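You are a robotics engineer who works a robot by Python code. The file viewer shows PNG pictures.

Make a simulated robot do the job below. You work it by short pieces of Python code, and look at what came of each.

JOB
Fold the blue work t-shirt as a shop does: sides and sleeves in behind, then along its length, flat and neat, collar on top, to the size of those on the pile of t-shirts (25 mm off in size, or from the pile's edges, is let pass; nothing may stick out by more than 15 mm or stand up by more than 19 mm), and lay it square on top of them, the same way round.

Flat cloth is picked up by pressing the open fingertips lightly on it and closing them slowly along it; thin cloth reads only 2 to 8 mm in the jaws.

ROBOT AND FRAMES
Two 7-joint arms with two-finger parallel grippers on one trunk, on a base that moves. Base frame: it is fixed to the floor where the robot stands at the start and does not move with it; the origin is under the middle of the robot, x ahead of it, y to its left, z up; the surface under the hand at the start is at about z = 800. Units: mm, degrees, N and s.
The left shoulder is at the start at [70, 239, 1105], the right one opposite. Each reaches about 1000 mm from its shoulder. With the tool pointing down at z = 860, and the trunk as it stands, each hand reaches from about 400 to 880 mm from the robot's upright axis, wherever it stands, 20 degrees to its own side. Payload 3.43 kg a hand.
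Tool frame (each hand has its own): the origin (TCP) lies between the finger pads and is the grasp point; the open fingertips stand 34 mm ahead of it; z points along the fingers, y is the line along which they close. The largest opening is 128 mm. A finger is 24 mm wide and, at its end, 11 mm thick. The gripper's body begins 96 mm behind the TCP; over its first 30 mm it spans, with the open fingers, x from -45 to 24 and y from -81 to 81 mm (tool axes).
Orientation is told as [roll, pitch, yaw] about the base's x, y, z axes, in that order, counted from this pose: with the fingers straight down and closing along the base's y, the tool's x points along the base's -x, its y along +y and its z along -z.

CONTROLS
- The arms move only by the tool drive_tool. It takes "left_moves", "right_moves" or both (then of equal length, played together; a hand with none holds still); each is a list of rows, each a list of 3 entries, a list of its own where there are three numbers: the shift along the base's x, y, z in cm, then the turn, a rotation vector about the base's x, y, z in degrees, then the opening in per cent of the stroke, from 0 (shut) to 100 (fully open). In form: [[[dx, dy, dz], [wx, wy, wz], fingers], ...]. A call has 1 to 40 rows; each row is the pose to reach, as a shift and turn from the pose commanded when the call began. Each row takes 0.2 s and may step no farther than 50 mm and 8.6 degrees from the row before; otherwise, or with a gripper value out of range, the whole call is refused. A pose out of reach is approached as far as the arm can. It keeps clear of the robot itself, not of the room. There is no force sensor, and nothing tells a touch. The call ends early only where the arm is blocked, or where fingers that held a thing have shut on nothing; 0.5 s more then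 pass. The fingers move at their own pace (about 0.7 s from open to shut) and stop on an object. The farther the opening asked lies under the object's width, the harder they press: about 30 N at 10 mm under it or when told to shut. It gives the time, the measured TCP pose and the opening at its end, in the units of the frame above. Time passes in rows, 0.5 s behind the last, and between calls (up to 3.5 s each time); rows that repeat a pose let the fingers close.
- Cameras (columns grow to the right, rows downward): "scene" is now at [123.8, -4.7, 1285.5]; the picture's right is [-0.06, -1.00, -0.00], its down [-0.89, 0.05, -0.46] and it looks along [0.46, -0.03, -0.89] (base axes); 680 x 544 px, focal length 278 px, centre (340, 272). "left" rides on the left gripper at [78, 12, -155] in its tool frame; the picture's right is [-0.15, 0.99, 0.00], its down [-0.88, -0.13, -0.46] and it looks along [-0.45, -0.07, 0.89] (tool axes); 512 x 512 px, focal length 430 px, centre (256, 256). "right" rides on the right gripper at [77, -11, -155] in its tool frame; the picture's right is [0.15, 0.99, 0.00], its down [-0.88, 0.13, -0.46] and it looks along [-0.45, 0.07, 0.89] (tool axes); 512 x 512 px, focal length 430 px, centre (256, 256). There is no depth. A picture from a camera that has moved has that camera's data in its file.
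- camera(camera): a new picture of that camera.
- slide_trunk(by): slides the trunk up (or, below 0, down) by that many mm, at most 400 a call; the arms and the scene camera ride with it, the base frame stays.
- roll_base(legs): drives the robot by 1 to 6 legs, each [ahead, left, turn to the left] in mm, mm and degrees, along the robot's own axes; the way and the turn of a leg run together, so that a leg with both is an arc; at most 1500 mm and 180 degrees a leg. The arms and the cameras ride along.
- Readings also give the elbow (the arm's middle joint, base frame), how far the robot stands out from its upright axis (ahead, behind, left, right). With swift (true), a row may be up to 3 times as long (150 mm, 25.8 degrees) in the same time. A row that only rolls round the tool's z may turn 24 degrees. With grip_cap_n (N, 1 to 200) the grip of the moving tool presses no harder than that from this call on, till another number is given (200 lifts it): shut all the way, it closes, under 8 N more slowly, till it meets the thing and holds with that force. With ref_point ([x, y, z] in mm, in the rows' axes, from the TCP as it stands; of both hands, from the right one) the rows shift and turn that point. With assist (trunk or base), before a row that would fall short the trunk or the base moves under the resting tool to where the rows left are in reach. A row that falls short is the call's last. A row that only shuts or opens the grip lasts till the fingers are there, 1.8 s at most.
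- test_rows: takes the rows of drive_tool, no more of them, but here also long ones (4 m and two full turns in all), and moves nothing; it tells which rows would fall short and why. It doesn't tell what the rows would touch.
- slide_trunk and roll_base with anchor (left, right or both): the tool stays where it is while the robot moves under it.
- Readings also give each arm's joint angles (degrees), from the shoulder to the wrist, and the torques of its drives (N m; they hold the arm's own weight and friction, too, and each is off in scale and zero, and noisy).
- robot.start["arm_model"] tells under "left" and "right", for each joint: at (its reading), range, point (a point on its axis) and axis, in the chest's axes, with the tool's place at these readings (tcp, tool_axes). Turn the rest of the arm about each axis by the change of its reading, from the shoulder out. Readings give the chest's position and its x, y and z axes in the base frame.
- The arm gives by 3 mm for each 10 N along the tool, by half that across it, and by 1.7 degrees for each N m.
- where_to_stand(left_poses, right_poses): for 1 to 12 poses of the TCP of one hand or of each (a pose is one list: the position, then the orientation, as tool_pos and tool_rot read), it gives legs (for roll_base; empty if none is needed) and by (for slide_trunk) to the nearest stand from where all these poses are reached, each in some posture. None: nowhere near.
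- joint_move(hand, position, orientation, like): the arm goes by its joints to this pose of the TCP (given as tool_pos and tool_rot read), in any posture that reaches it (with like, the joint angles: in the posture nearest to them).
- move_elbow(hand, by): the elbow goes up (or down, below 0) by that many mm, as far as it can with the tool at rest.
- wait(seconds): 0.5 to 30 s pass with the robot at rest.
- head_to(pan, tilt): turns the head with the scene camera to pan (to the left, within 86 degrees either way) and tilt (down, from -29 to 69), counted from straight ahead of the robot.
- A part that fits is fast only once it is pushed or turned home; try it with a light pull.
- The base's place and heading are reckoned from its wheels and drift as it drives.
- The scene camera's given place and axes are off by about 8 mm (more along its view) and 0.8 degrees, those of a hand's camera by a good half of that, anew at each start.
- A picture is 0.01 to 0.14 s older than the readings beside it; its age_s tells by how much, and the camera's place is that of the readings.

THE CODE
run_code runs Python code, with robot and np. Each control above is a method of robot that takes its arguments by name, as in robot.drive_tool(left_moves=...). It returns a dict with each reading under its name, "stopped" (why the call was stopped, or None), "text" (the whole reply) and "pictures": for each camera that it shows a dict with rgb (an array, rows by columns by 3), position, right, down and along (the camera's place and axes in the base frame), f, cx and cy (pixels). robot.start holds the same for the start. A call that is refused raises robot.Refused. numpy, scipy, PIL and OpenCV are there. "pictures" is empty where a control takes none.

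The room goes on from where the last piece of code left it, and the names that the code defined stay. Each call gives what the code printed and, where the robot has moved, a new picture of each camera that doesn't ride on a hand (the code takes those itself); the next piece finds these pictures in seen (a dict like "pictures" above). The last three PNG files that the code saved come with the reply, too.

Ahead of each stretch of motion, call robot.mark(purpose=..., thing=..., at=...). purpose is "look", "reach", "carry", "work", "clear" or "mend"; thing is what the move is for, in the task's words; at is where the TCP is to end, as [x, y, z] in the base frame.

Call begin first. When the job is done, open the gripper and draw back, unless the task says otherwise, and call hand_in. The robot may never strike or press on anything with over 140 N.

Request:
begin()

```text
The code runs in /workdir/runs/start0.
t: 0.0
left_tool_pos: [687.6, 190.6, 1119.9]
left_tool_rot: [0.0, 0.1, 0.0]
left_grip_width: 128.1
left_joint angles: [120.8, 25.5, -106.2, 70.5, 116.5, -97.2, 42.8]
left_joint torques: [29.76, -2.4, 4.14, -3.32, 0.41, -0.47, 0.23]
left_elbow: [419.0, 395.0, 1302.0]
right_tool_pos: [479.7, -206.7, 1054.7]
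right_tool_rot: [-0.2, 0.0, -0.1]
right_grip_width: 128.1
right_joint angles: [114.9, 45.3, -89.8, 119.8, -66.1, 96.7, -104.0]
right_joint torques: [29.73, -3.88, 10.48, -3.86, -0.02, -0.08, -0.09]
right_elbow: [364.0, -521.0, 1241.0]
trunk travel left (down, up): [-585.0, 355.0]
robot x, y, heading: [1.1, 1.2, 0.2]
stands out: [740.0, 300.0, 480.0, 590.0]
chest position: [4.7, -0.4, 1104.4]
chest axes: [[1.0, 0.0, -0.0043], [0.0, 1.0, 0.0004], [0.0043, -0.0004, 1.0]]
head pan, tilt: [-3.5, 62.6]
at 0 s; pictures: scene
```

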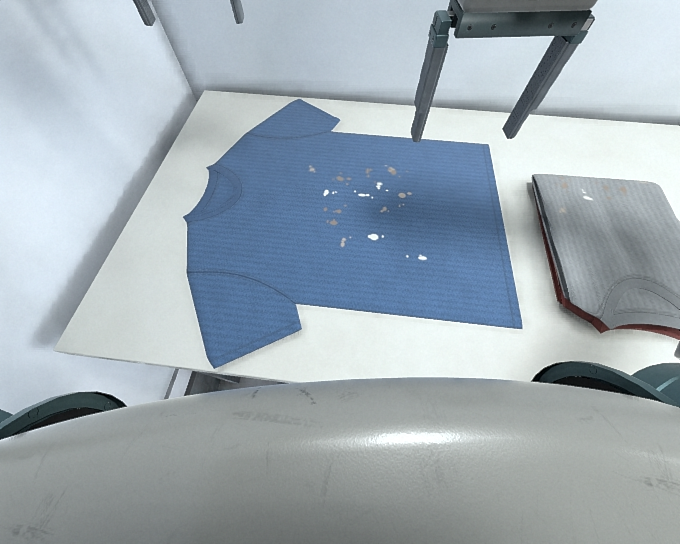

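```python
import numpy as np, json
from PIL import Image
print(robot.start.keys())
for k,v in robot.start.items():
    if k not in('pictures','text'): print(k, v)
P={}
for c in ['scene','left','right']:
    r=robot.camera(camera=c)
    P[c]=r['pictures'][c]
    print({k:v for k,v in P[c].items() if k!='rgb'})
Image.fromarray(P['scene']['rgb']).resize((1360,1088),Image.LANCZOS).save('s.png')
Image.fromarray(P['left']['rgb']).resize((1024,1024),Image.LANCZOS).save('l.png')
Image.fromarray(P['right']['rgb']).resize((1024,1024),Image.LANCZOS).save('r.png')
```

```text
dict_keys(['stopped', 'text', 't', 'left_tool_pos', 'left_tool_rot', 'left_grip_width', 'left_joint angles', 'left_joint torques', 'left_elbow', 'right_tool_pos', 'right_tool_rot', 'right_grip_width', 'right_joint angles', 'right_joint torques', 'right_elbow', 'trunk travel left (down, up)', 'robot x, y, heading', 'stands out', 'chest position', 'chest axes', 'head pan, tilt', 'pictures', 'arm_model'])
stopped None
t 0.0
left_tool_pos [687.6, 190.6, 1119.9]
left_tool_rot [0.0, 0.1, 0.0]
left_grip_width 128.1
left_joint angles [120.8, 25.5, -106.2, 70.5, 116.5, -97.2, 42.8]
left_joint torques [29.76, -2.4, 4.14, -3.32, 0.41, -0.47, 0.23]
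left_elbow [419.0, 395.0, 1302.0]
right_tool_pos [479.7, -206.7, 1054.7]
right_tool_rot [-0.2, 0.0, -0.1]
right_grip_width 128.1
right_joint angles [114.9, 45.3, -89.8, 119.8, -66.1, 96.7, -104.0]
right_joint torques [29.73, -3.88, 10.48, -3.86, -0.02, -0.08, -0.09]
right_elbow [364.0, -521.0, 1241.0]
trunk travel left (down, up) [-585.0, 355.0]
robot x, y, heading [1.1, 1.2, 0.2]
stands out [740.0, 300.0, 480.0, 590.0]
chest position [4.7, -0.4, 1104.4]
chest axes [[1.0, 0.0, -0.0043], [0.0, 1.0, 0.0004], [0.0043, -0.0004, 1.0]]
head pan, tilt [-3.5, 62.6]
arm_model {'left': {'at': [120.76, 25.46, -106.17, 70.5, 116.53, -97.18, 42.82], 'range': [[-66.0, 170.0], [-23.0, 147.0], [-147.0, 147.0], [2.0, 144.0], [-164.0, 164.0], [-115.0, 115.0], [-172.0, 172.0]], 'point': [[65.3, 163.7, 0.6], [65.3, 239.8, 0.6], [164.7, 295.1, 60.3], [413.0, 395.8, 198.9], [509.8, 345.9, 227.6], [676.2, 191.6, 257.5], [676.6, 191.6, 202.5]], 'axis': [[0.0, -1.0, 0.0004], [-0.5151, 0.0003, 0.8571], [-0.7739, -0.43, -0.4649], [0.3921, 0.2511, -0.885], [-0.7271, 0.6739, -0.1309], [-0.6793, -0.7338, -0.0045], [-0.0074, 0.0008, 1.0]], 'slides': [False, False, False, False, False, False, False], 'tcp': [677.9, 191.4, 21.5], 'tool_axes': [[-1.0, -0.0005, -0.0074], [-0.0004, 1.0, -0.0008], [0.0074, -0.0008, -1.0]]}, 'right': {'at': [114.88, 45.31, -89.85, 119.79, -66.11, 96.73, -103.98], 'range': [[-66.0, 170.0], [-23.0, 147.0], [-147.0, 147.0], [2.0, 144.0], [-164.0, 164.0], [-115.0, 115.0], [-172.0, 172.0]], 'point': [[65.3, -162.9, 0.7], [65.3, -239.0, 0.7], [147.1, -330.4, 39.1], [359.0, -520.6, 138.7], [413.5, -425.5, 164.5], [468.7, -205.0, 190.9], [469.1, -205.2, 135.9]], 'axis': [[0.0, -1.0, 0.0004], [0.4245, -0.0003, -0.9054], [0.6367, -0.7108, 0.2988], [-0.4263, -0.0016, 0.9046], [0.2413,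 0.9636, 0.1154], [-0.9698, 0.2439, -0.0088], [0.0081, -0.004, -1.0]], 'slides': [False, False, False, False, False, False, False], 'tcp': [470.6, -205.9, -45.1], 'tool_axes': [[-1.0, 0.0023, -0.0081], [0.0024, 1.0, -0.004], [0.0081, -0.004, -1.0]]}}
{'position': array([ 123.8,   -4.7, 1285.5]), 'right': array([-6.080e-02, -9.981e-01, -1.000e-04]), 'down': array([-0.8883,  0.0542, -0.4561]), 'along': array([ 0.4552, -0.0277, -0.8899]), 'f': 277.8, 'cx': 340.0, 'cy': 272.0, 'age_s': 0.037}
{'position': array([ 610.7,  202.8, 1274.5]), 'right': array([1.462e-01, 9.893e-01, 1.000e-04]), 'down': array([ 0.8808, -0.1303,  0.4552]), 'along': array([ 0.4503, -0.0665, -0.8903]), 'f': 429.8, 'cx': 256.0, 'cy': 256.0, 'age_s': 0.046}
{'position': array([ 402.7, -217. , 1209.5]), 'right': array([-0.1436,  0.9897, -0.0029]), 'down': array([0.8808, 0.1292, 0.4554]), 'along': array([ 0.451 ,  0.0629, -0.8902]), 'f': 429.8, 'cx': 256.0, 'cy': 256.0, 'age_s': 0.043}
at 0 s; pictures: s.png, l.png, r.png
```

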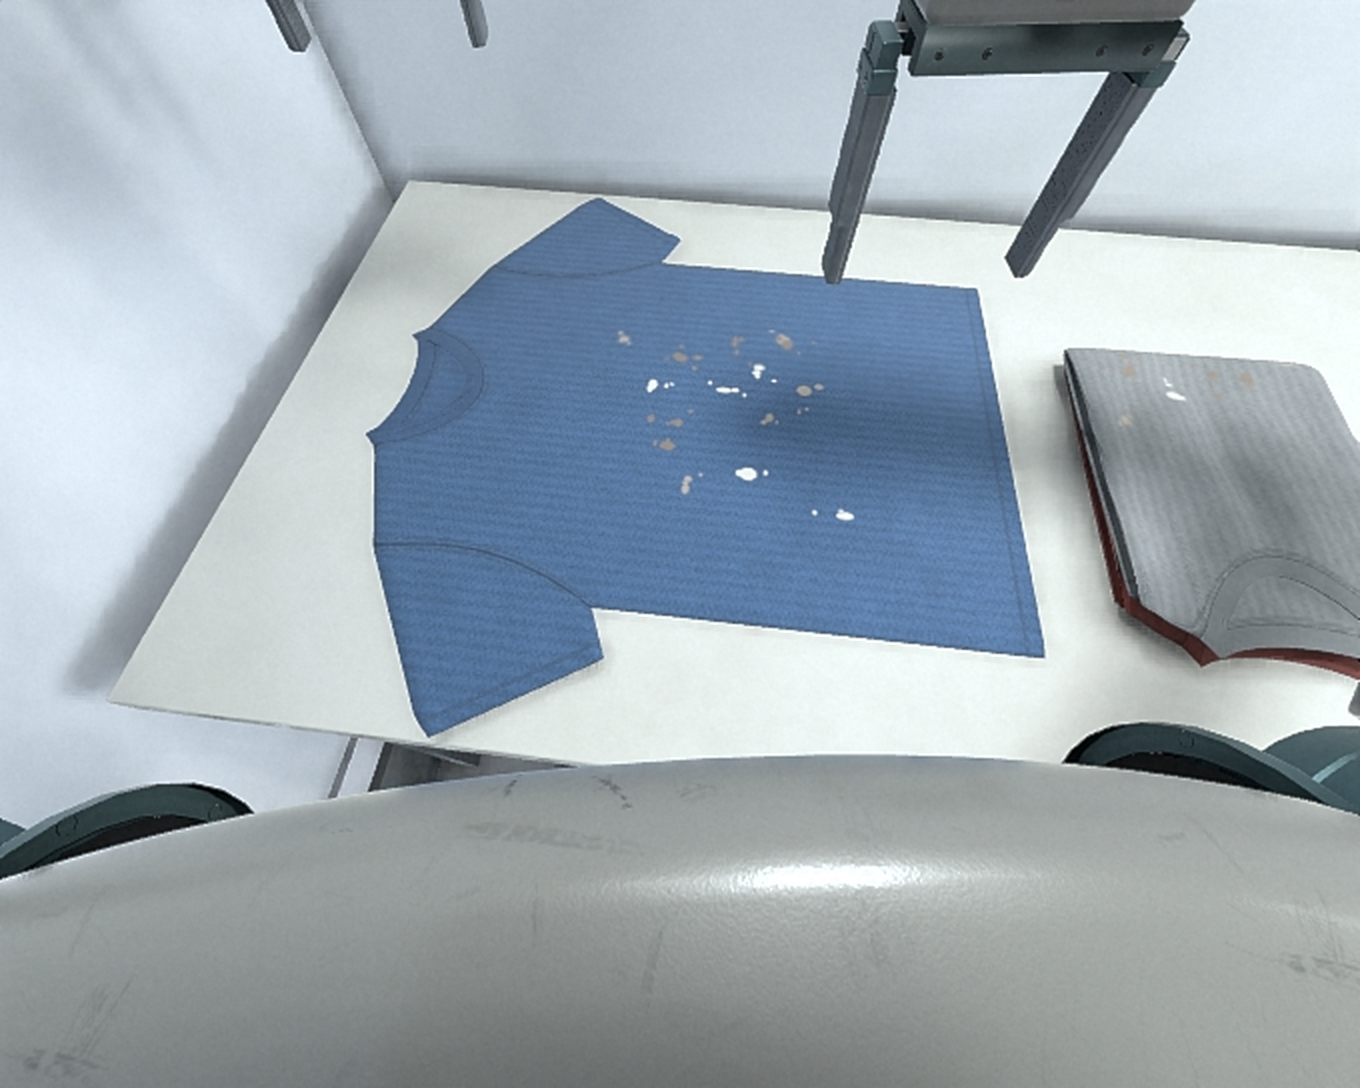

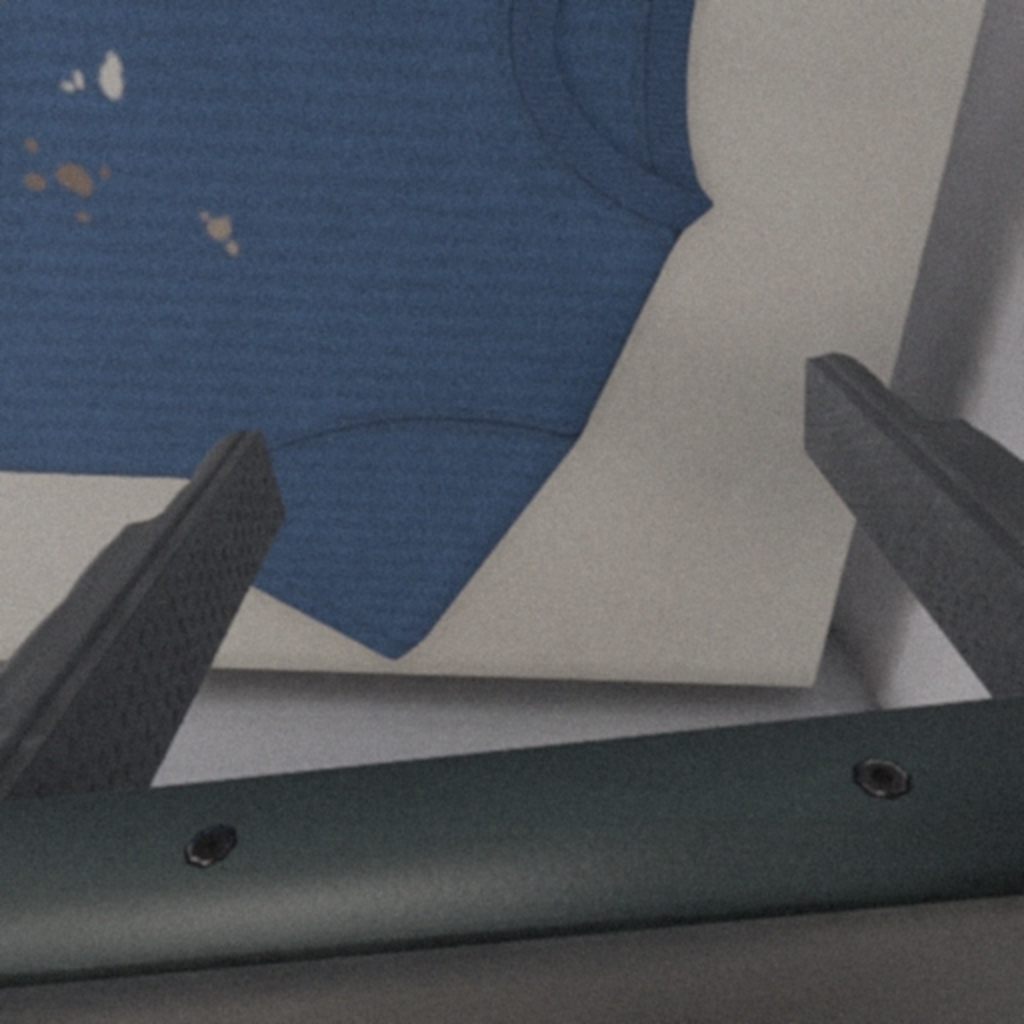

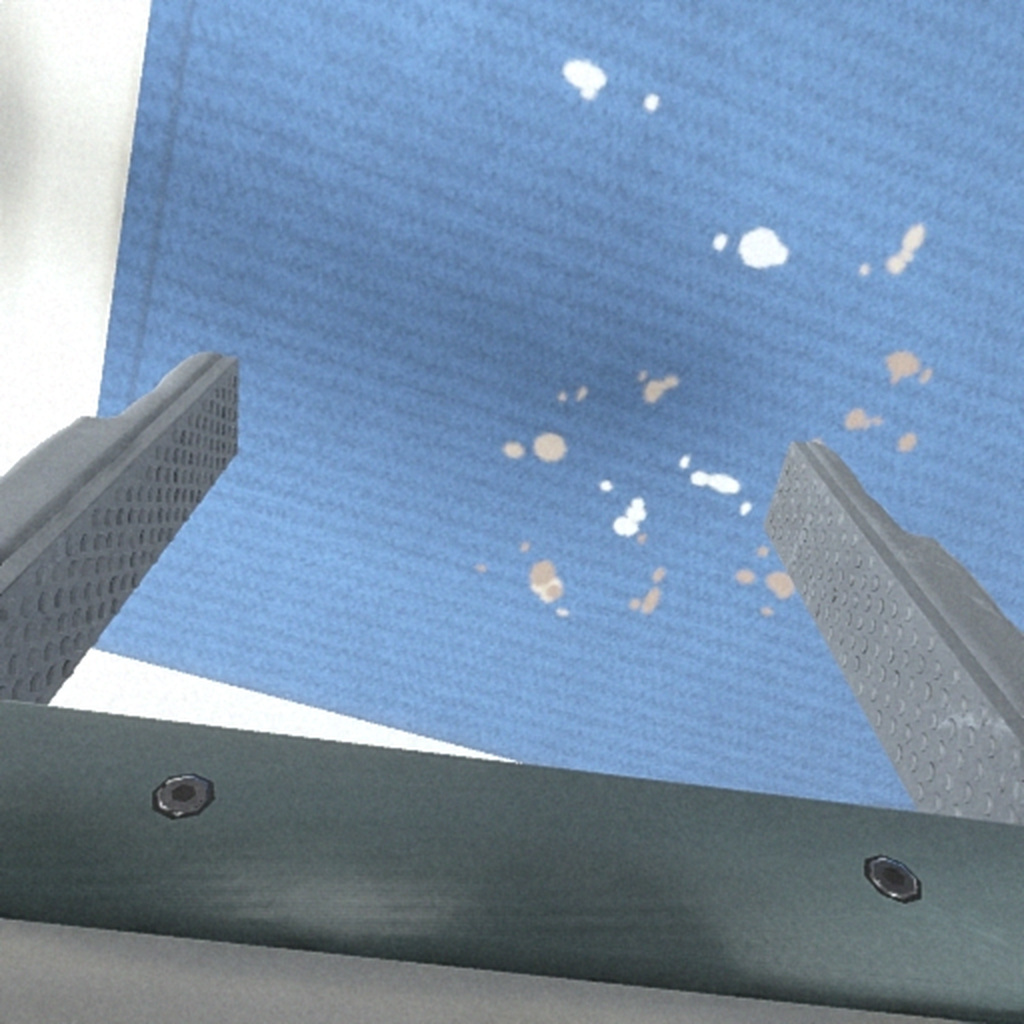

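```python
import cv2
from PIL import ImageDraw
def ray(p,u,v):
    d=np.array(p['along'])+np.array(p['right'])*(u-p['cx'])/p['f']+np.array(p['down'])*(v-p['cy'])/p['f']
    return np.array(p['position'],float),d/np.linalg.norm(d)
def bp(p,u,v,z=800):
    o,d=ray(p,u,v); return o+d*(z-o[2])/d[2]
def proj(p,X):
    X=np.asarray(X,float)-p['position']
    zc=X@p['along']
    return np.stack([p['cx']+p['f']*(X@p['right'])/zc,p['cy']+p['f']*(X@p['down'])/zc],-1)
def tri(obs):
    A=np.zeros((3,3));b=np.zeros(3)
    for p,u,v in obs:
        o,d=ray(p,u,v);M=np.eye(3)-np.outer(d,d);A+=M;b+=M@o
    X=np.linalg.solve(A,b)
    return X,[np.linalg.norm((np.eye(3)-np.outer(ray(p,u,v)[1],ray(p,u,v)[1]))@(X-ray(p,u,v)[0])) for p,u,v in obs]
def ortho(p,z=800,xr=(200,1100),yr=(-800,650),s=1.0,grid=100,name=None):
    xs=np.arange(xr[1],xr[0],-1/s); ys=np.arange(yr[1],yr[0],-1/s)
    X,Y=np.meshgrid(xs,ys,indexing='ij')
    W=np.stack([X,Y,np.full_like(X,z)],-1)
    uv=proj(p,W).astype(np.float32)
    zc=(W-p['position'])@p['along']
    uv[zc<=0]=-100
    im=cv2.remap(p['rgb'],uv[...,0]-0.5,uv[...,1]-0.5,cv2.INTER_CUBIC)
    I=Image.fromarray(im)
    if grid:
        d=ImageDraw.Draw(I,'RGBA')
        for x in range(int(np.ceil(xr[0]/grid))*grid,xr[1],grid):
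            r=(xr[1]-x)*s; d.line([(0,r),(I.size[0],r)],fill=(255,0,0,90)); d.text((2,r+1),str(x),fill=(255,0,0,255))
        for y in range(int(np.ceil(yr[0]/grid))*grid,yr[1],grid):
            c=(yr[1]-y)*s; d.line([(c,0),(c,I.size[1])],fill=(255,0,0,90)); d.text((c+2,2),str(y),fill=(255,0,0,255))
    if name: I.save(name)
    return I
S,L,R=P['scene'],P['left'],P['right']
for nm,obs in {'white1':[(S,746/2,473/2),(R,763/2,247/2)],'white2':[(S,845/2,515/2),(R,585/2,77/2)],'tan':[(S,804/2,391/2),(R,549/2,447/2)],
 'w3':[(S,652/2,385/2),(L,111/2,76/2)],'tan2':[(S,680/2,357/2),(L,75/2,178/2),(R,780/2,584/2)],'collar':[(S,413/2,334/2),(L,713/2,205/2)],'sleeve':[(S,599/2,198/2),(L,396/2,659/2)],'tabc':[(S,409/2,180/2),(L,813/2,686/2)]}.items():
    print(nm,tri(obs))
ortho(S,name='o.png')
ortho(L,name='ol.png')
ortho(R,name='or.png')
```

```text
white1 (array([456.41362206, -93.51743898, 795.58178223]), [np.float64(2.1828068803502783), np.float64(2.182806880350201)])
white2 (array([ 398.91875602, -188.37347372,  794.9645079 ]), [np.float64(1.961557433245935), np.float64(1.9615574332459498)])
tan (array([ 572.57249187, -175.53599397,  788.68460864]), [np.float64(2.883624625733057), np.float64(2.8836246257330576)])
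w3 (array([583.8281562 ,   2.06326054, 793.36824719]), [np.float64(2.5094375832387077), np.float64(2.5094375832386717)])
tan2 (array([629.07946296, -32.91855599, 795.52620337]), [np.float64(3.4506783836995303), np.float64(4.114498278982587), np.float64(5.74174757362444)])
collar (array([690.19153142, 297.01768066, 789.34987794]), [np.float64(3.368008638701349), np.float64(3.368008638701235)])
sleeve (array([962.98900054,  66.53545328, 784.17693799]), [np.float64(2.251159393829434), np.float64(2.25115939382942)])
tabc (array([1030.24324136,  357.26762726,  782.84406312]), [np.float64(1.8862067403186227), np.float64(1.886206740318926)])
at 0 s; pictures: o.png, ol.png, or.png
```

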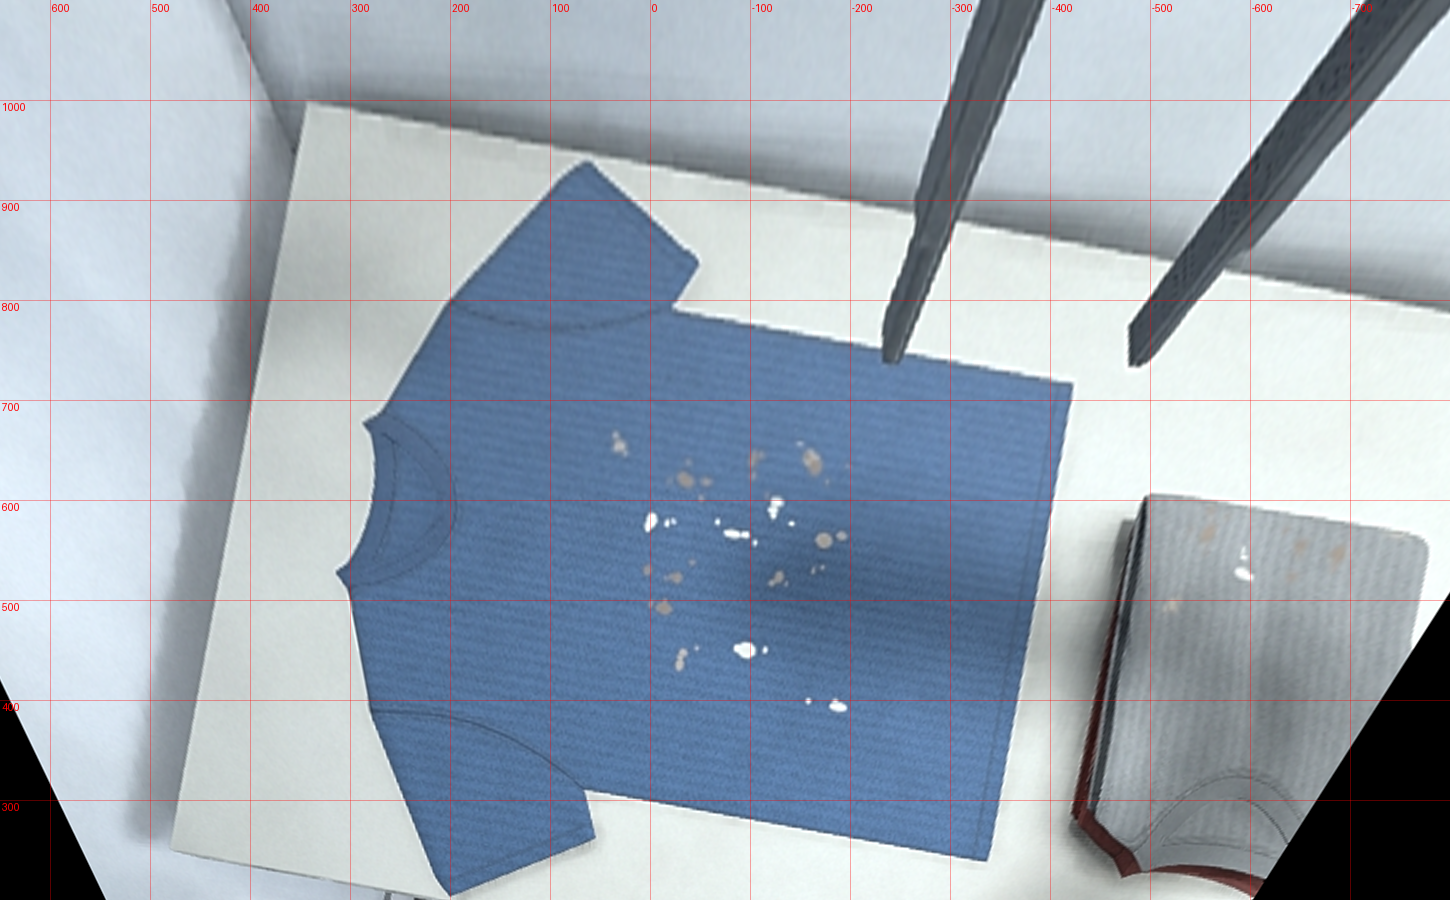

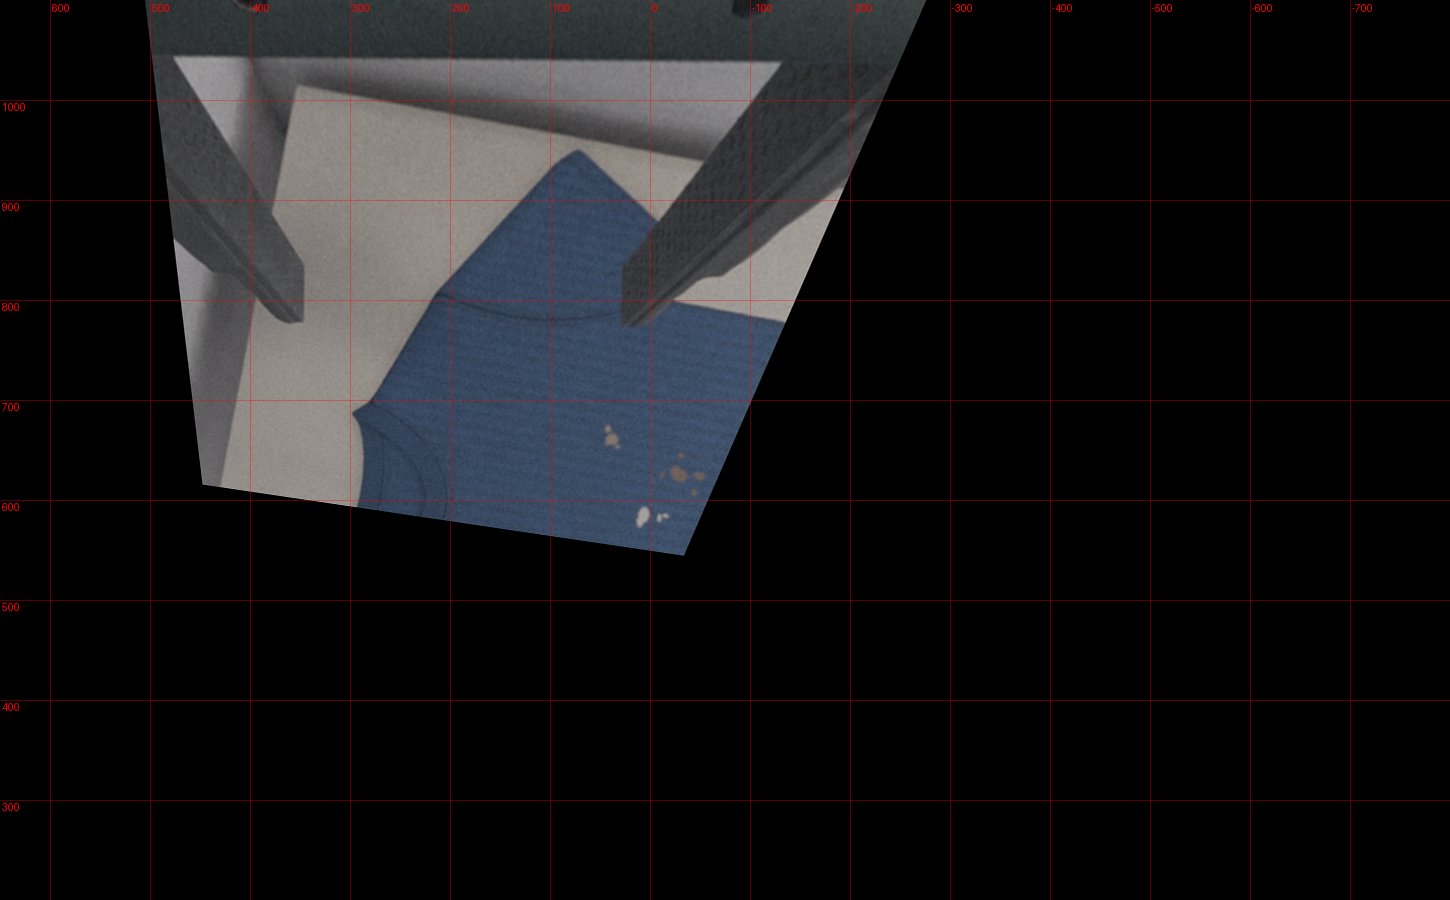

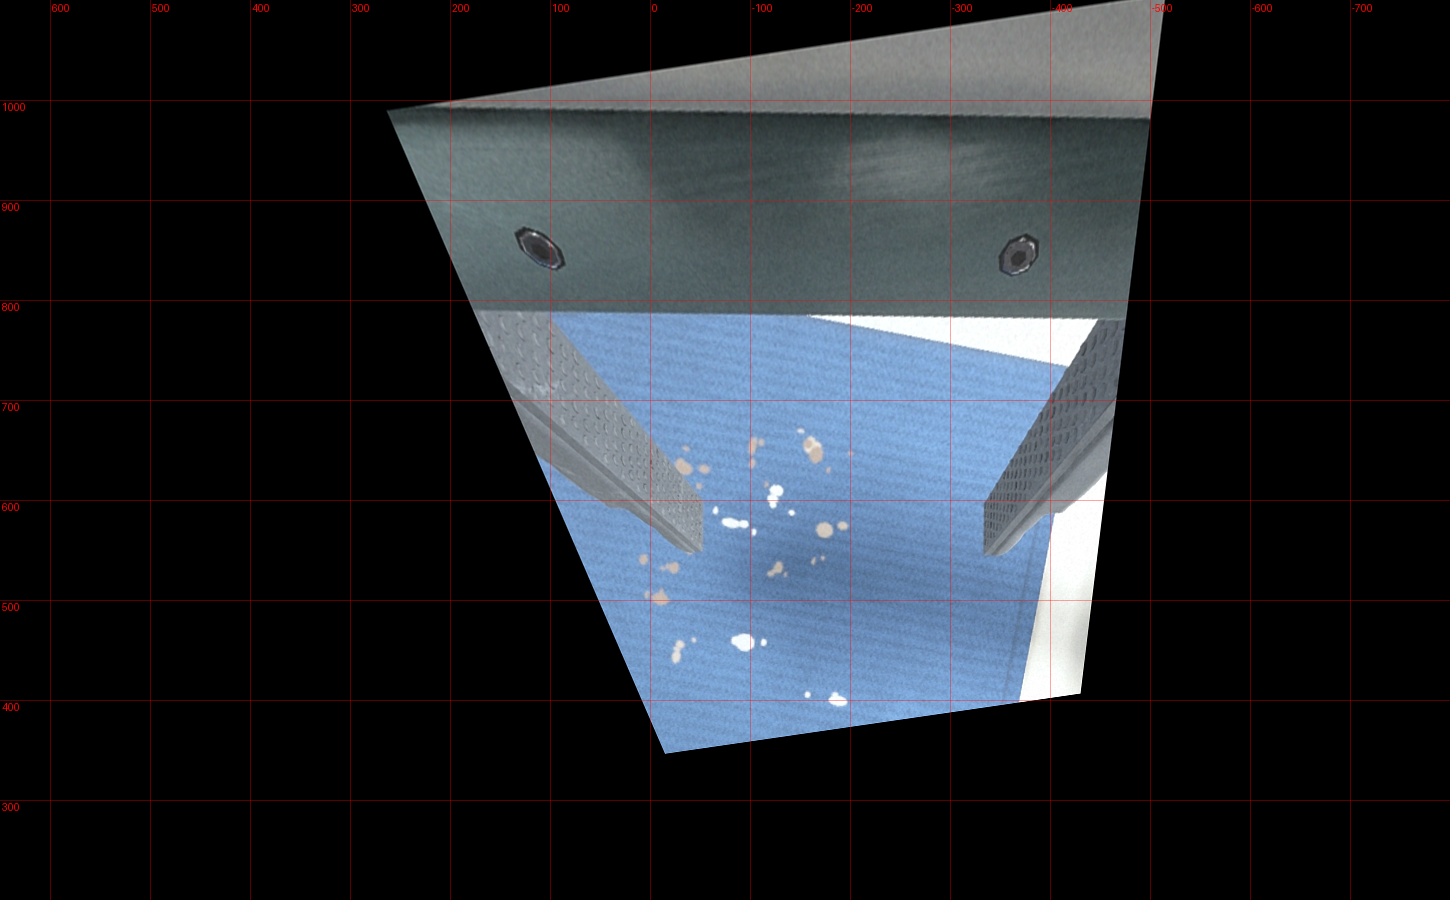

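```python
robot.mark(purpose="look",thing="pile of t-shirts",at=[479.7,-206.7,1054.7])
r=robot.head_to(pan=-48,tilt=55)
print(r['text'])
S2=robot.camera(camera='scene')['pictures']['scene']
print({k:v for k,v in S2.items() if k!='rgb'})
Image.fromarray(S2['rgb']).resize((1360,1088),Image.LANCZOS).save('s.png')
ortho(S2,xr=(-100,1000),yr=(-1300,200),name='o.png')
```

```text
t: 1.5
left_tool_pos: [687.4, 190.7, 1120.1]
left_tool_rot: [0.0, 0.1, 0.0]
left_grip_width: 128.1
left_joint angles: [120.8, 25.4, -106.2, 70.5, 116.6, -97.3, 42.8]
left_joint torques: [29.45, -1.67, 4.39, -3.65, 0.3, -0.45, 0.11]
left_elbow: [419.0, 395.0, 1302.0]
right_tool_pos: [479.8, -207.1, 1054.8]
right_tool_rot: [-0.2, 0.1, -0.1]
right_grip_width: 128.1
right_joint angles: [114.9, 45.4, -89.8, 119.7, -66.1, 96.8, -104.1]
right_joint torques: [29.85, -4.63, 9.79, -3.49, 0.01, 0.0, -0.05]
right_elbow: [364.0, -521.0, 1241.0]
trunk travel left (down, up): [-585.0, 355.0]
robot x, y, heading: [1.1, 1.2, 0.2]
stands out: [740.0, 300.0, 480.0, 590.0]
chest position: [4.7, -0.4, 1104.4]
chest axes: [[1.0, 0.0, -0.0043], [0.0, 1.0, 0.0004], [0.0043, -0.0004, 1.0]]
head pan, tilt: [-47.9, 55.1]
{'position': array([ 107.8,  -58.4, 1295.2]), 'right': array([-0.7425, -0.6699,  0.0029]), 'down': array([-0.5517,  0.6091, -0.5698]), 'along': array([ 0.3799, -0.4246, -0.8218]), 'f': 277.8, 'cx': 340.0, 'cy': 272.0, 'age_s': 0.028}
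at 2 s; pictures: scene, s.png, o.png
```

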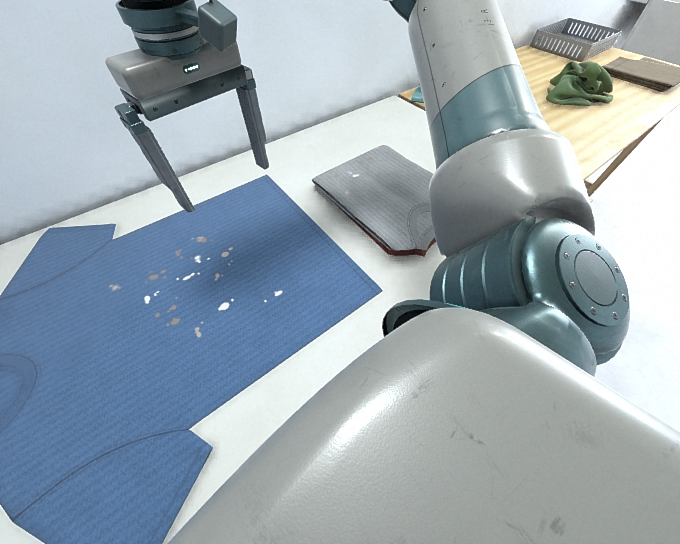

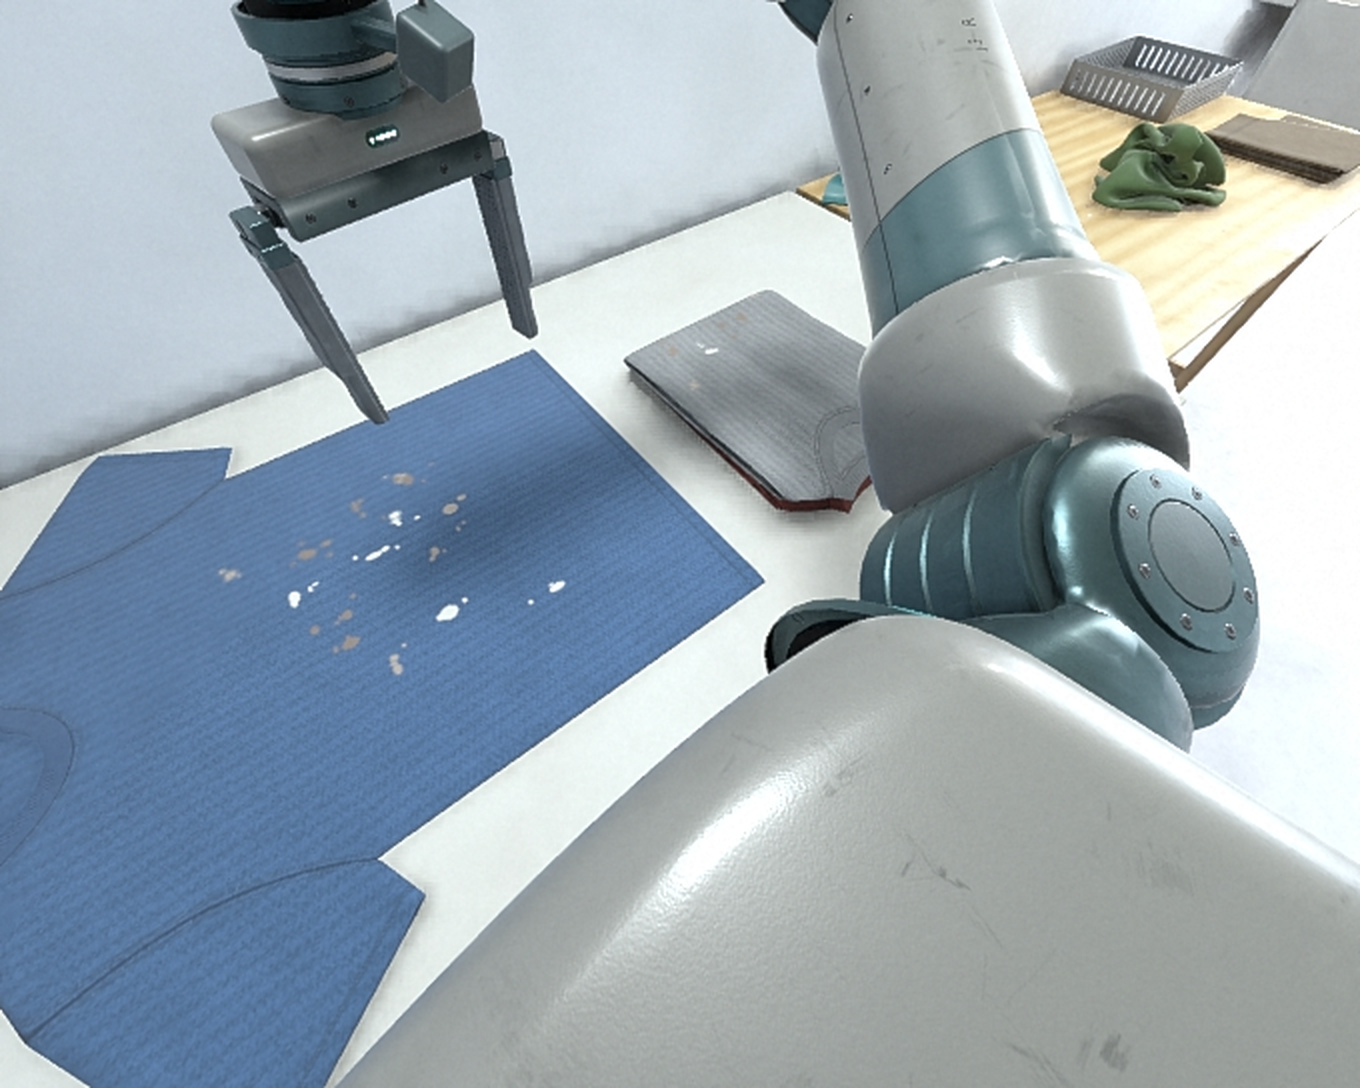

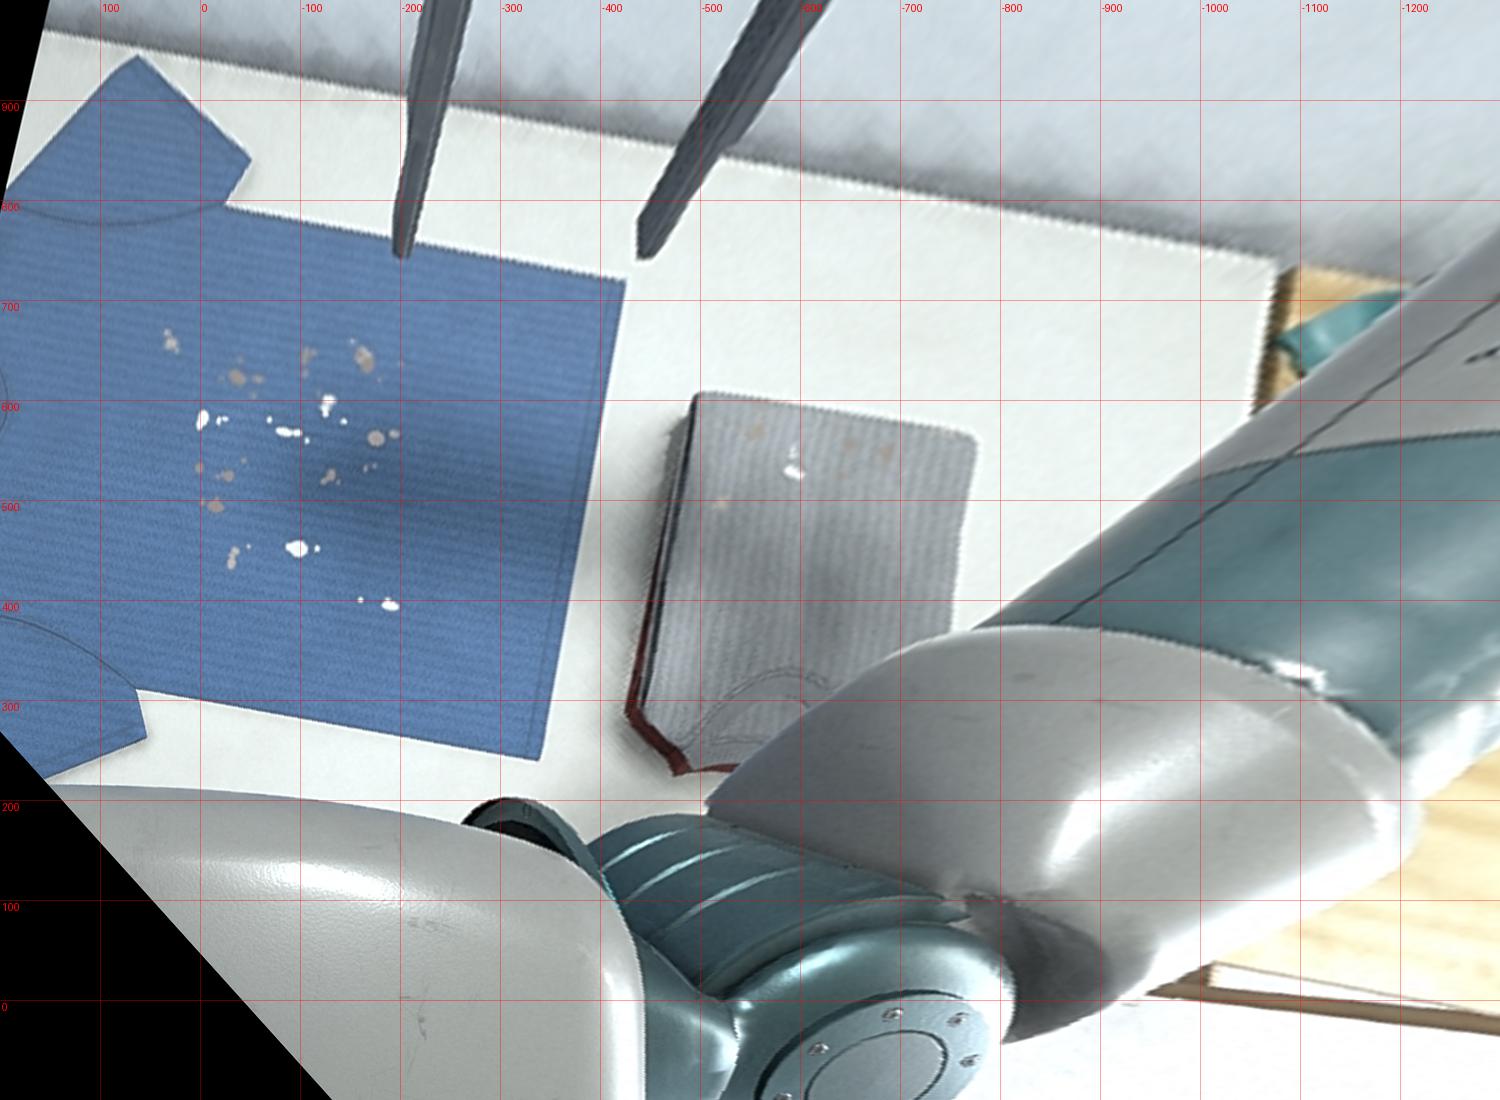

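```python
def crop(p,box,k=5,name='c.png'):
    I=Image.fromarray(p['rgb']).crop(box); I=I.resize((I.size[0]*k,I.size[1]*k),Image.LANCZOS)
    d=ImageDraw.Draw(I,'RGBA')
    for u in range((box[0]//20+1)*20,box[2],20): d.text(((u-box[0])*k,0),str(u),fill=(255,0,0,255)); d.line([((u-box[0])*k,0),((u-box[0])*k,12)],fill=(255,0,0,255))
    for v in range((box[1]//20+1)*20,box[3],20): d.text((0,(v-box[1])*k),str(v),fill=(255,0,0,255)); d.line([(0,(v-box[1])*k),(12,(v-box[1])*k)],fill=(255,0,0,255))
    I.save(name)
crop(S,(510,160,680,360),6,'c1.png')
crop(S2,(295,130,455,275),8,'c2.png')
crop(L,(220,0,420,160),6,'c3.png')
```

```text
at 2 s; pictures: c1.png, c2.png, c3.png
```

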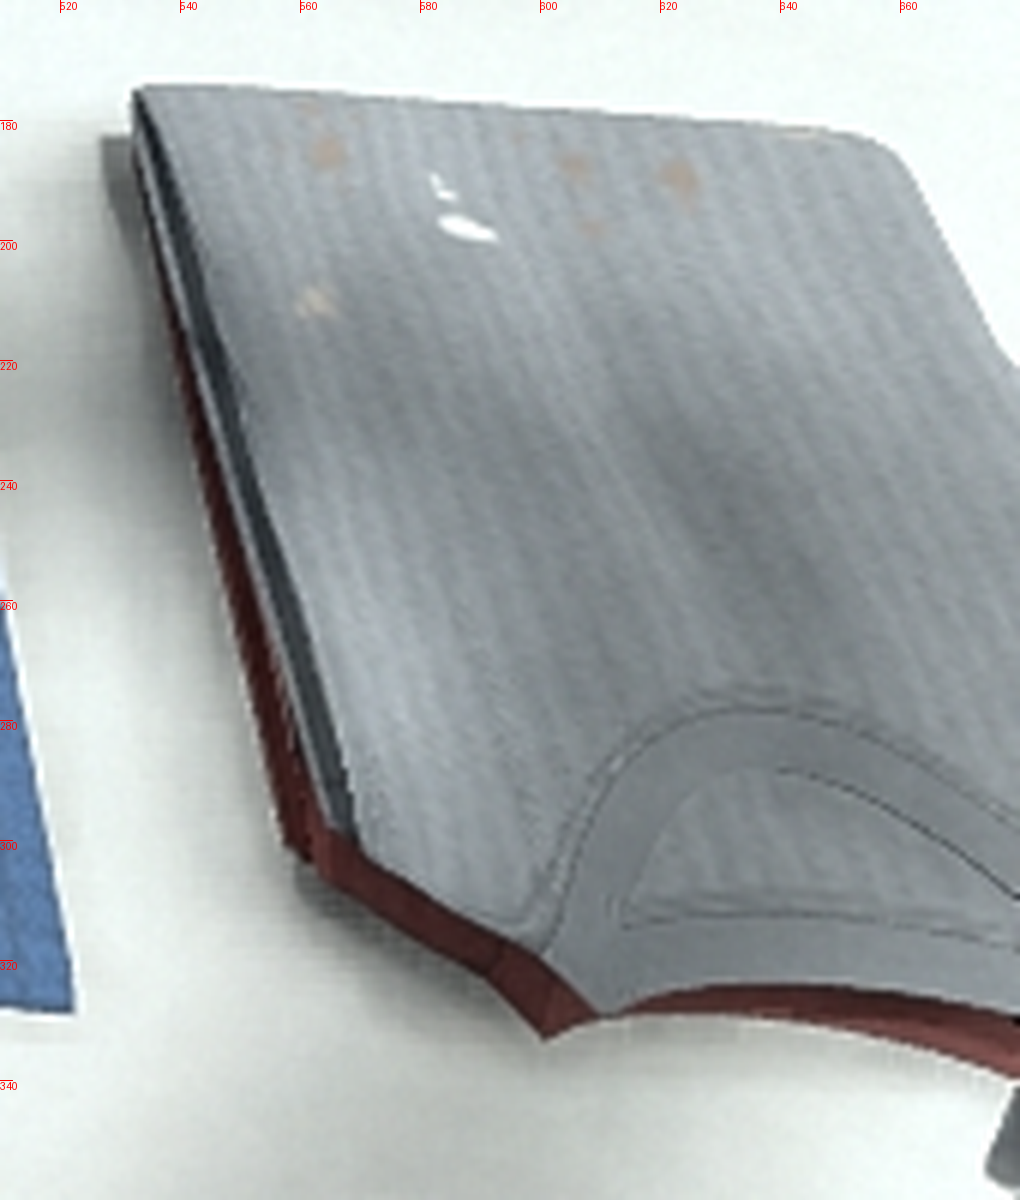

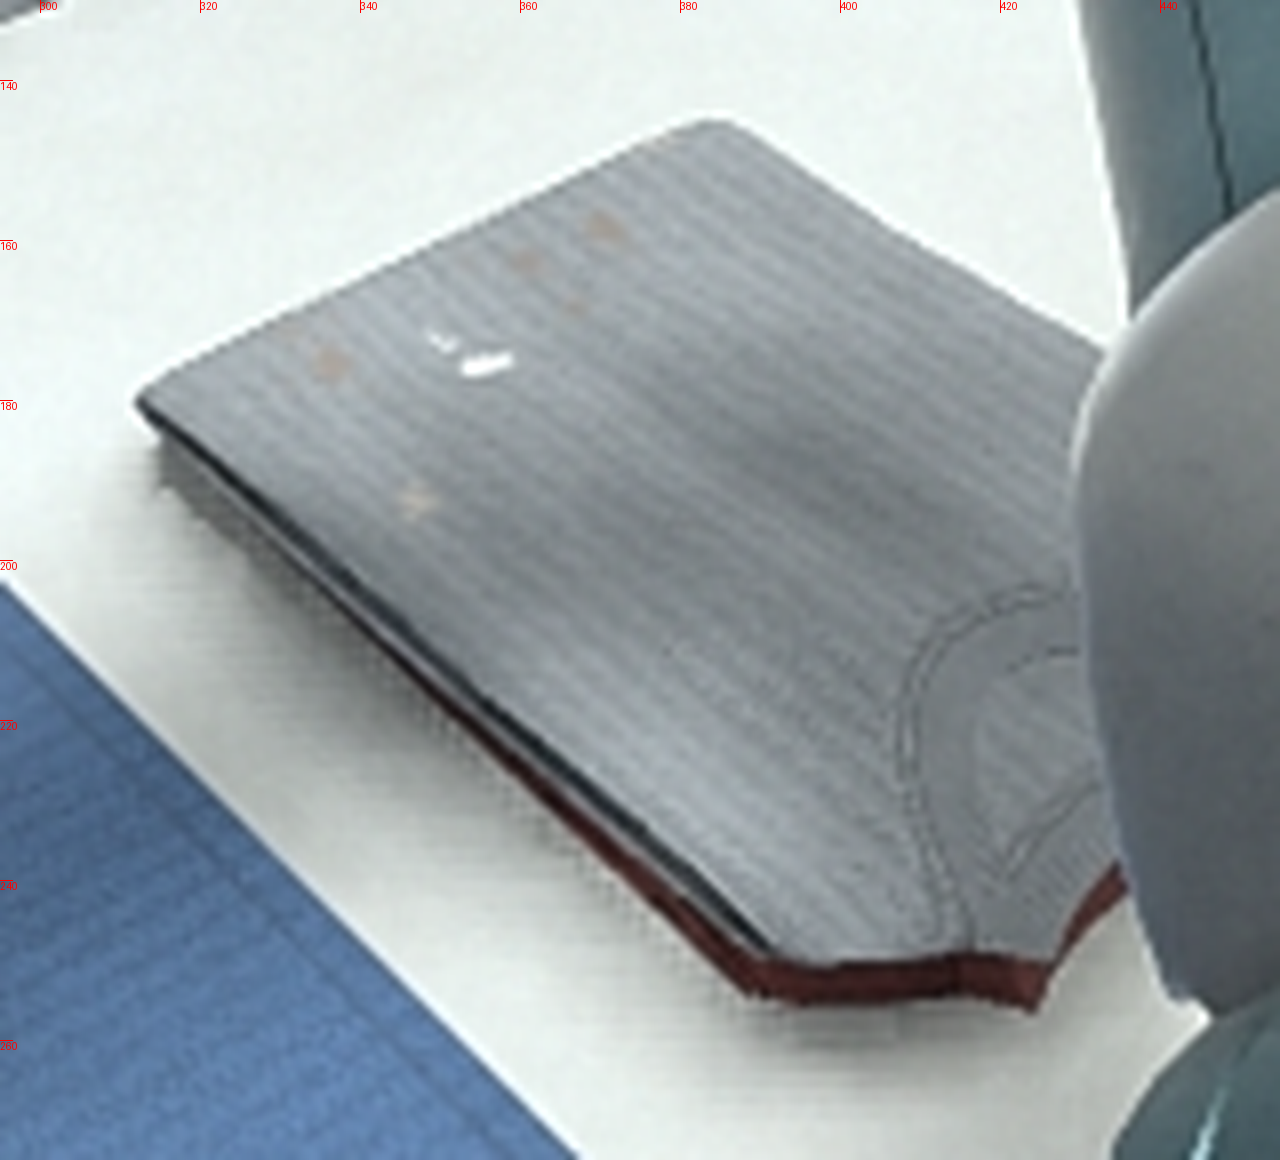

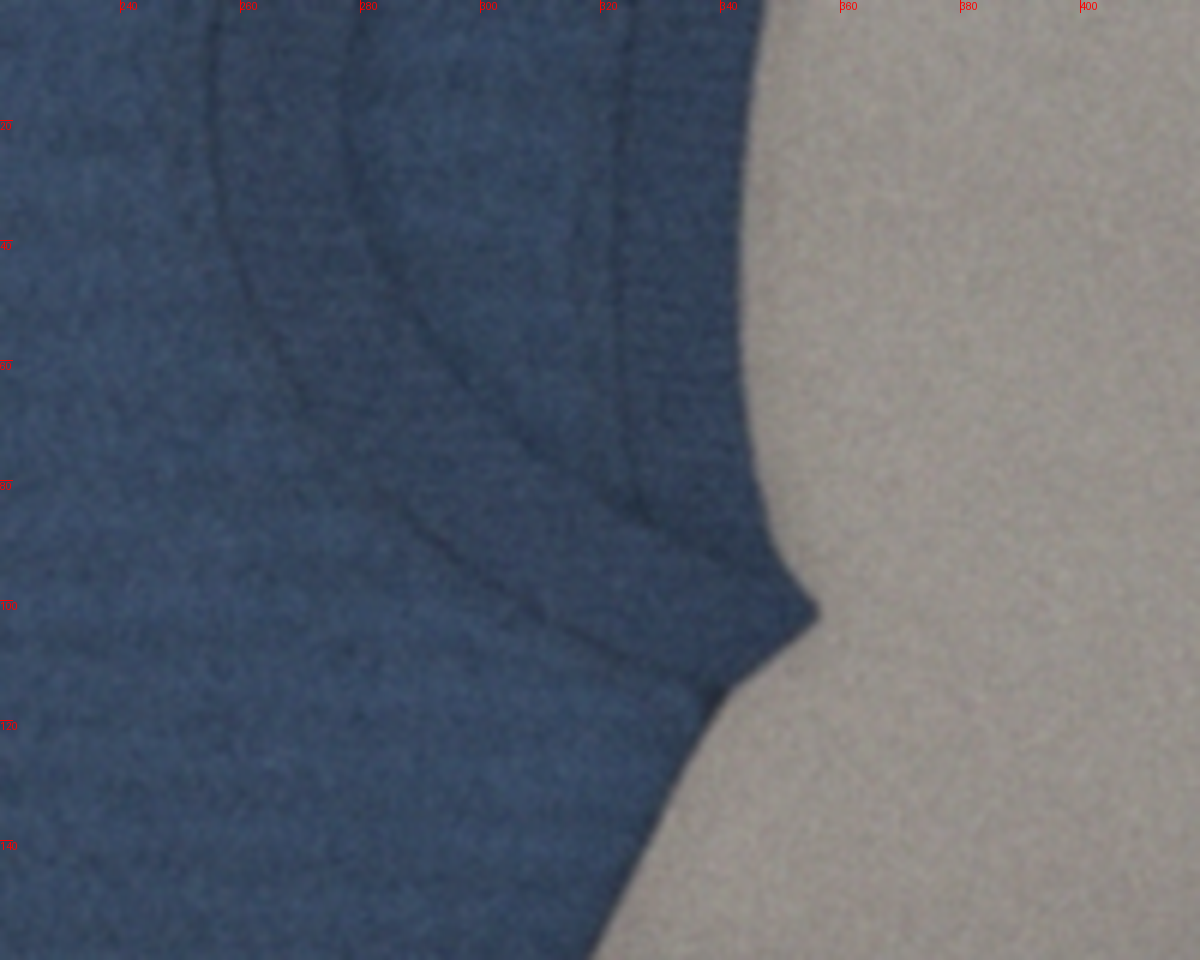

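```python
a=lambda u,v:(510+u/6,160+v/6)
b=lambda u,v:(295+u/8,130+v/8)
pts={'white':(a(467,228),b(486,364)),'tan1':(a(328,153),b(331,366)),'tan2':(a(680,180),b(602,229)),'tan3':(a(315,302),b(416,500)),
'cornerFL':(a(133,92),b(135,401)),'collar tip grey':(a(600,1015),b(1050,966)),'collar tip red':(a(546,1038),b(1035,1012)),'shoulder grey':(a(360,850),b(782,953)),'red shoulder':(a(285,845),b(748,993)),'seam':(a(538,952),b(970,950))}
for k,(p,q) in pts.items():
    X,e=tri([(S,*p),(S2,*q)]); print(k,X.round(1),np.round(e,1))
for k,(p,q) in {'white1':((746/2,473/2),(449/2,612/2)),'white2':((845/2,515/2),(556/2,587/2)),'hemN':((1045/2,657/2),(765/2,581/2)),'hemF':((977/2,289/2),(533/2,350/2))}.items():
    X,e=tri([(S,*p),(S2,*q)]); print(k,X.round(1),np.round(e,1))
# shirt outline
def mask_blue(p):
    im=p['rgb'].astype(float); 
    return ((im[...,2]-im[...,0])/(im.sum(-1)+1)>0.10)
m=mask_blue(S).astype(np.uint8)
n,lab,st,_=cv2.connectedComponentsWithStats(m); k=1+np.argmax(st[1:,4]); m=(lab==k).astype(np.uint8)
c=max(cv2.findContours(m,cv2.RETR_EXTERNAL,cv2.CHAIN_APPROX_NONE)[0],key=len)
ap=cv2.approxPolyDP(c,1.5,True)[:,0]
for u,v in ap: print(u,v,bp(S,u+.5,v+.5,800).round())
```

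```text
white [ 519.9 -583.6  808.9] [0.5 0.5]
tan1 [ 548.9 -534.9  820.3] [0.4 0.4]
tan2 [ 523.2 -650.6  826.9] [1.1 1.1]
tan3 [ 488.2 -510.3  811. ] [1. 1.]
cornerFL [ 598.1 -488.2  806.6] [0.9 0.9]
collar tip grey [ 228.  -485.3  806.4] [0.3 0.3]
collar tip red [ 225.6 -480.9  791.3] [0.5 0.5]
shoulder grey [ 278.3 -422.9  824.5] [2.3 2.3]
red shoulder [ 296.8 -443.8  773.8] [0.8 0.8]
seam [ 244.7 -465.3  817.8] [0.3 0.3]
white1 [ 476.1 -100.8  764.8] [0.6 0.6]
white2 [ 397.8 -189.9  795.1] [0.2 0.2]
hemN [ 243.2 -346.1  786.8] [0.4 0.4]
hemF [ 716.4 -422.7  800.8] [0.7 0.7]
184 216 [529. 311. 800.]
188 226 [501. 298. 800.]
187 275 [383. 278. 800.]
206 354 [228. 217. 800.]
214 367 [206. 200. 800.]
300 329 [262.  57. 800.]
295 303 [312.  67. 800.]
521 327 [ 242. -336.  800.]
488 146 [ 709. -421.  800.]
485 144 [ 717. -415.  800.]
420 140 [ 742. -251.  800.]
417 142 [ 735. -242.  800.]
409 138 [ 751. -224.  800.]
331 132 [787. -23. 800.]
330 130 [795. -20. 800.]
339 120 [835. -47. 800.]
299 99 [937.  63. 800.]
246 133 [797. 201. 800.]
215 164 [686. 267. 800.]
208 167 [677. 282. 800.]
209 180 [633. 273. 800.]
205 192 [596. 277. 800.]
197 205 [559. 288. 800.]
at 2 s; pictures: none, as the robot has not moved
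```

```python
import time
crop(S,(140,345,300,420),8,'c1.png')
crop(L,(380,260,512,370),8,'c2.png')
e1=bp(S,409/2,180/2); e2=bp(S2,792/2,191/2); e0=bp(S,109/2,701/2)
print(e0,e1,e2)
vv=(e1-e2); vv/=np.linalg.norm(vv); uu=np.array([vv[1],-vv[0],0]); print(uu,vv,np.degrees(np.arctan2(uu[1],uu[0])))
def UV(X): X=np.asarray(X,float); return np.stack([X[...,:2]@uu[:2],X[...,:2]@vv[:2]],-1)
for px in [(192,372),(185,392)]: print(UV(bp(S,*px,0)))
for px in [(178,368),(166,398)]: print(UV(bp(S,*px,80)))
r=robot.test_rows(left_moves=[[[-23,7.5,-28],[0,0,-100],40]],right_moves=[[[-13,-13,-22],[0,0,80],40]])
print(r)
import os; print(os.cpu_count())
import importlib
for m in ['numba','mujoco','torch','matplotlib']:
    print(m, importlib.util.find_spec(m) is not None)
```

```text
[250.89489933 478.27405411 800.        ] [1000.12679522  343.28085537  800.        ] [  734.083924   -1079.26010934   800.        ]
[ 0.98295764 -0.18383223  0.        ] [0.18383223 0.98295764 0.        ] -10.593056225133743
[206.36865214 683.41534514]
[124.94955489 683.52153914]
[209.10474317 705.30252651]
[ 94.51312606 708.49801095]
{'stopped': None, 'text': 'right hand would fall short: row 1 (row 1: joint 4, 7 at its end (1 is at the shoulder); short by 49.0 mm and 14.0 degrees; the last pose is in reach with the trunk moved by 100.0 mm; with assist the robot looks for a place from which the rows are in reach)', 'right hand would fall short': 'row 1 (row 1: joint 4, 7 at its end (1 is at the shoulder); short by 49.0 mm and 14.0 degrees; the last pose is in reach with the trunk moved by 100.0 mm; with assist the robot looks for a place from which the rows are in reach)', 'pictures': {}}
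2
numba False
mujoco True
torch False
matplotlib False
at 2 s; pictures: scene, c1.png, c2.png
```

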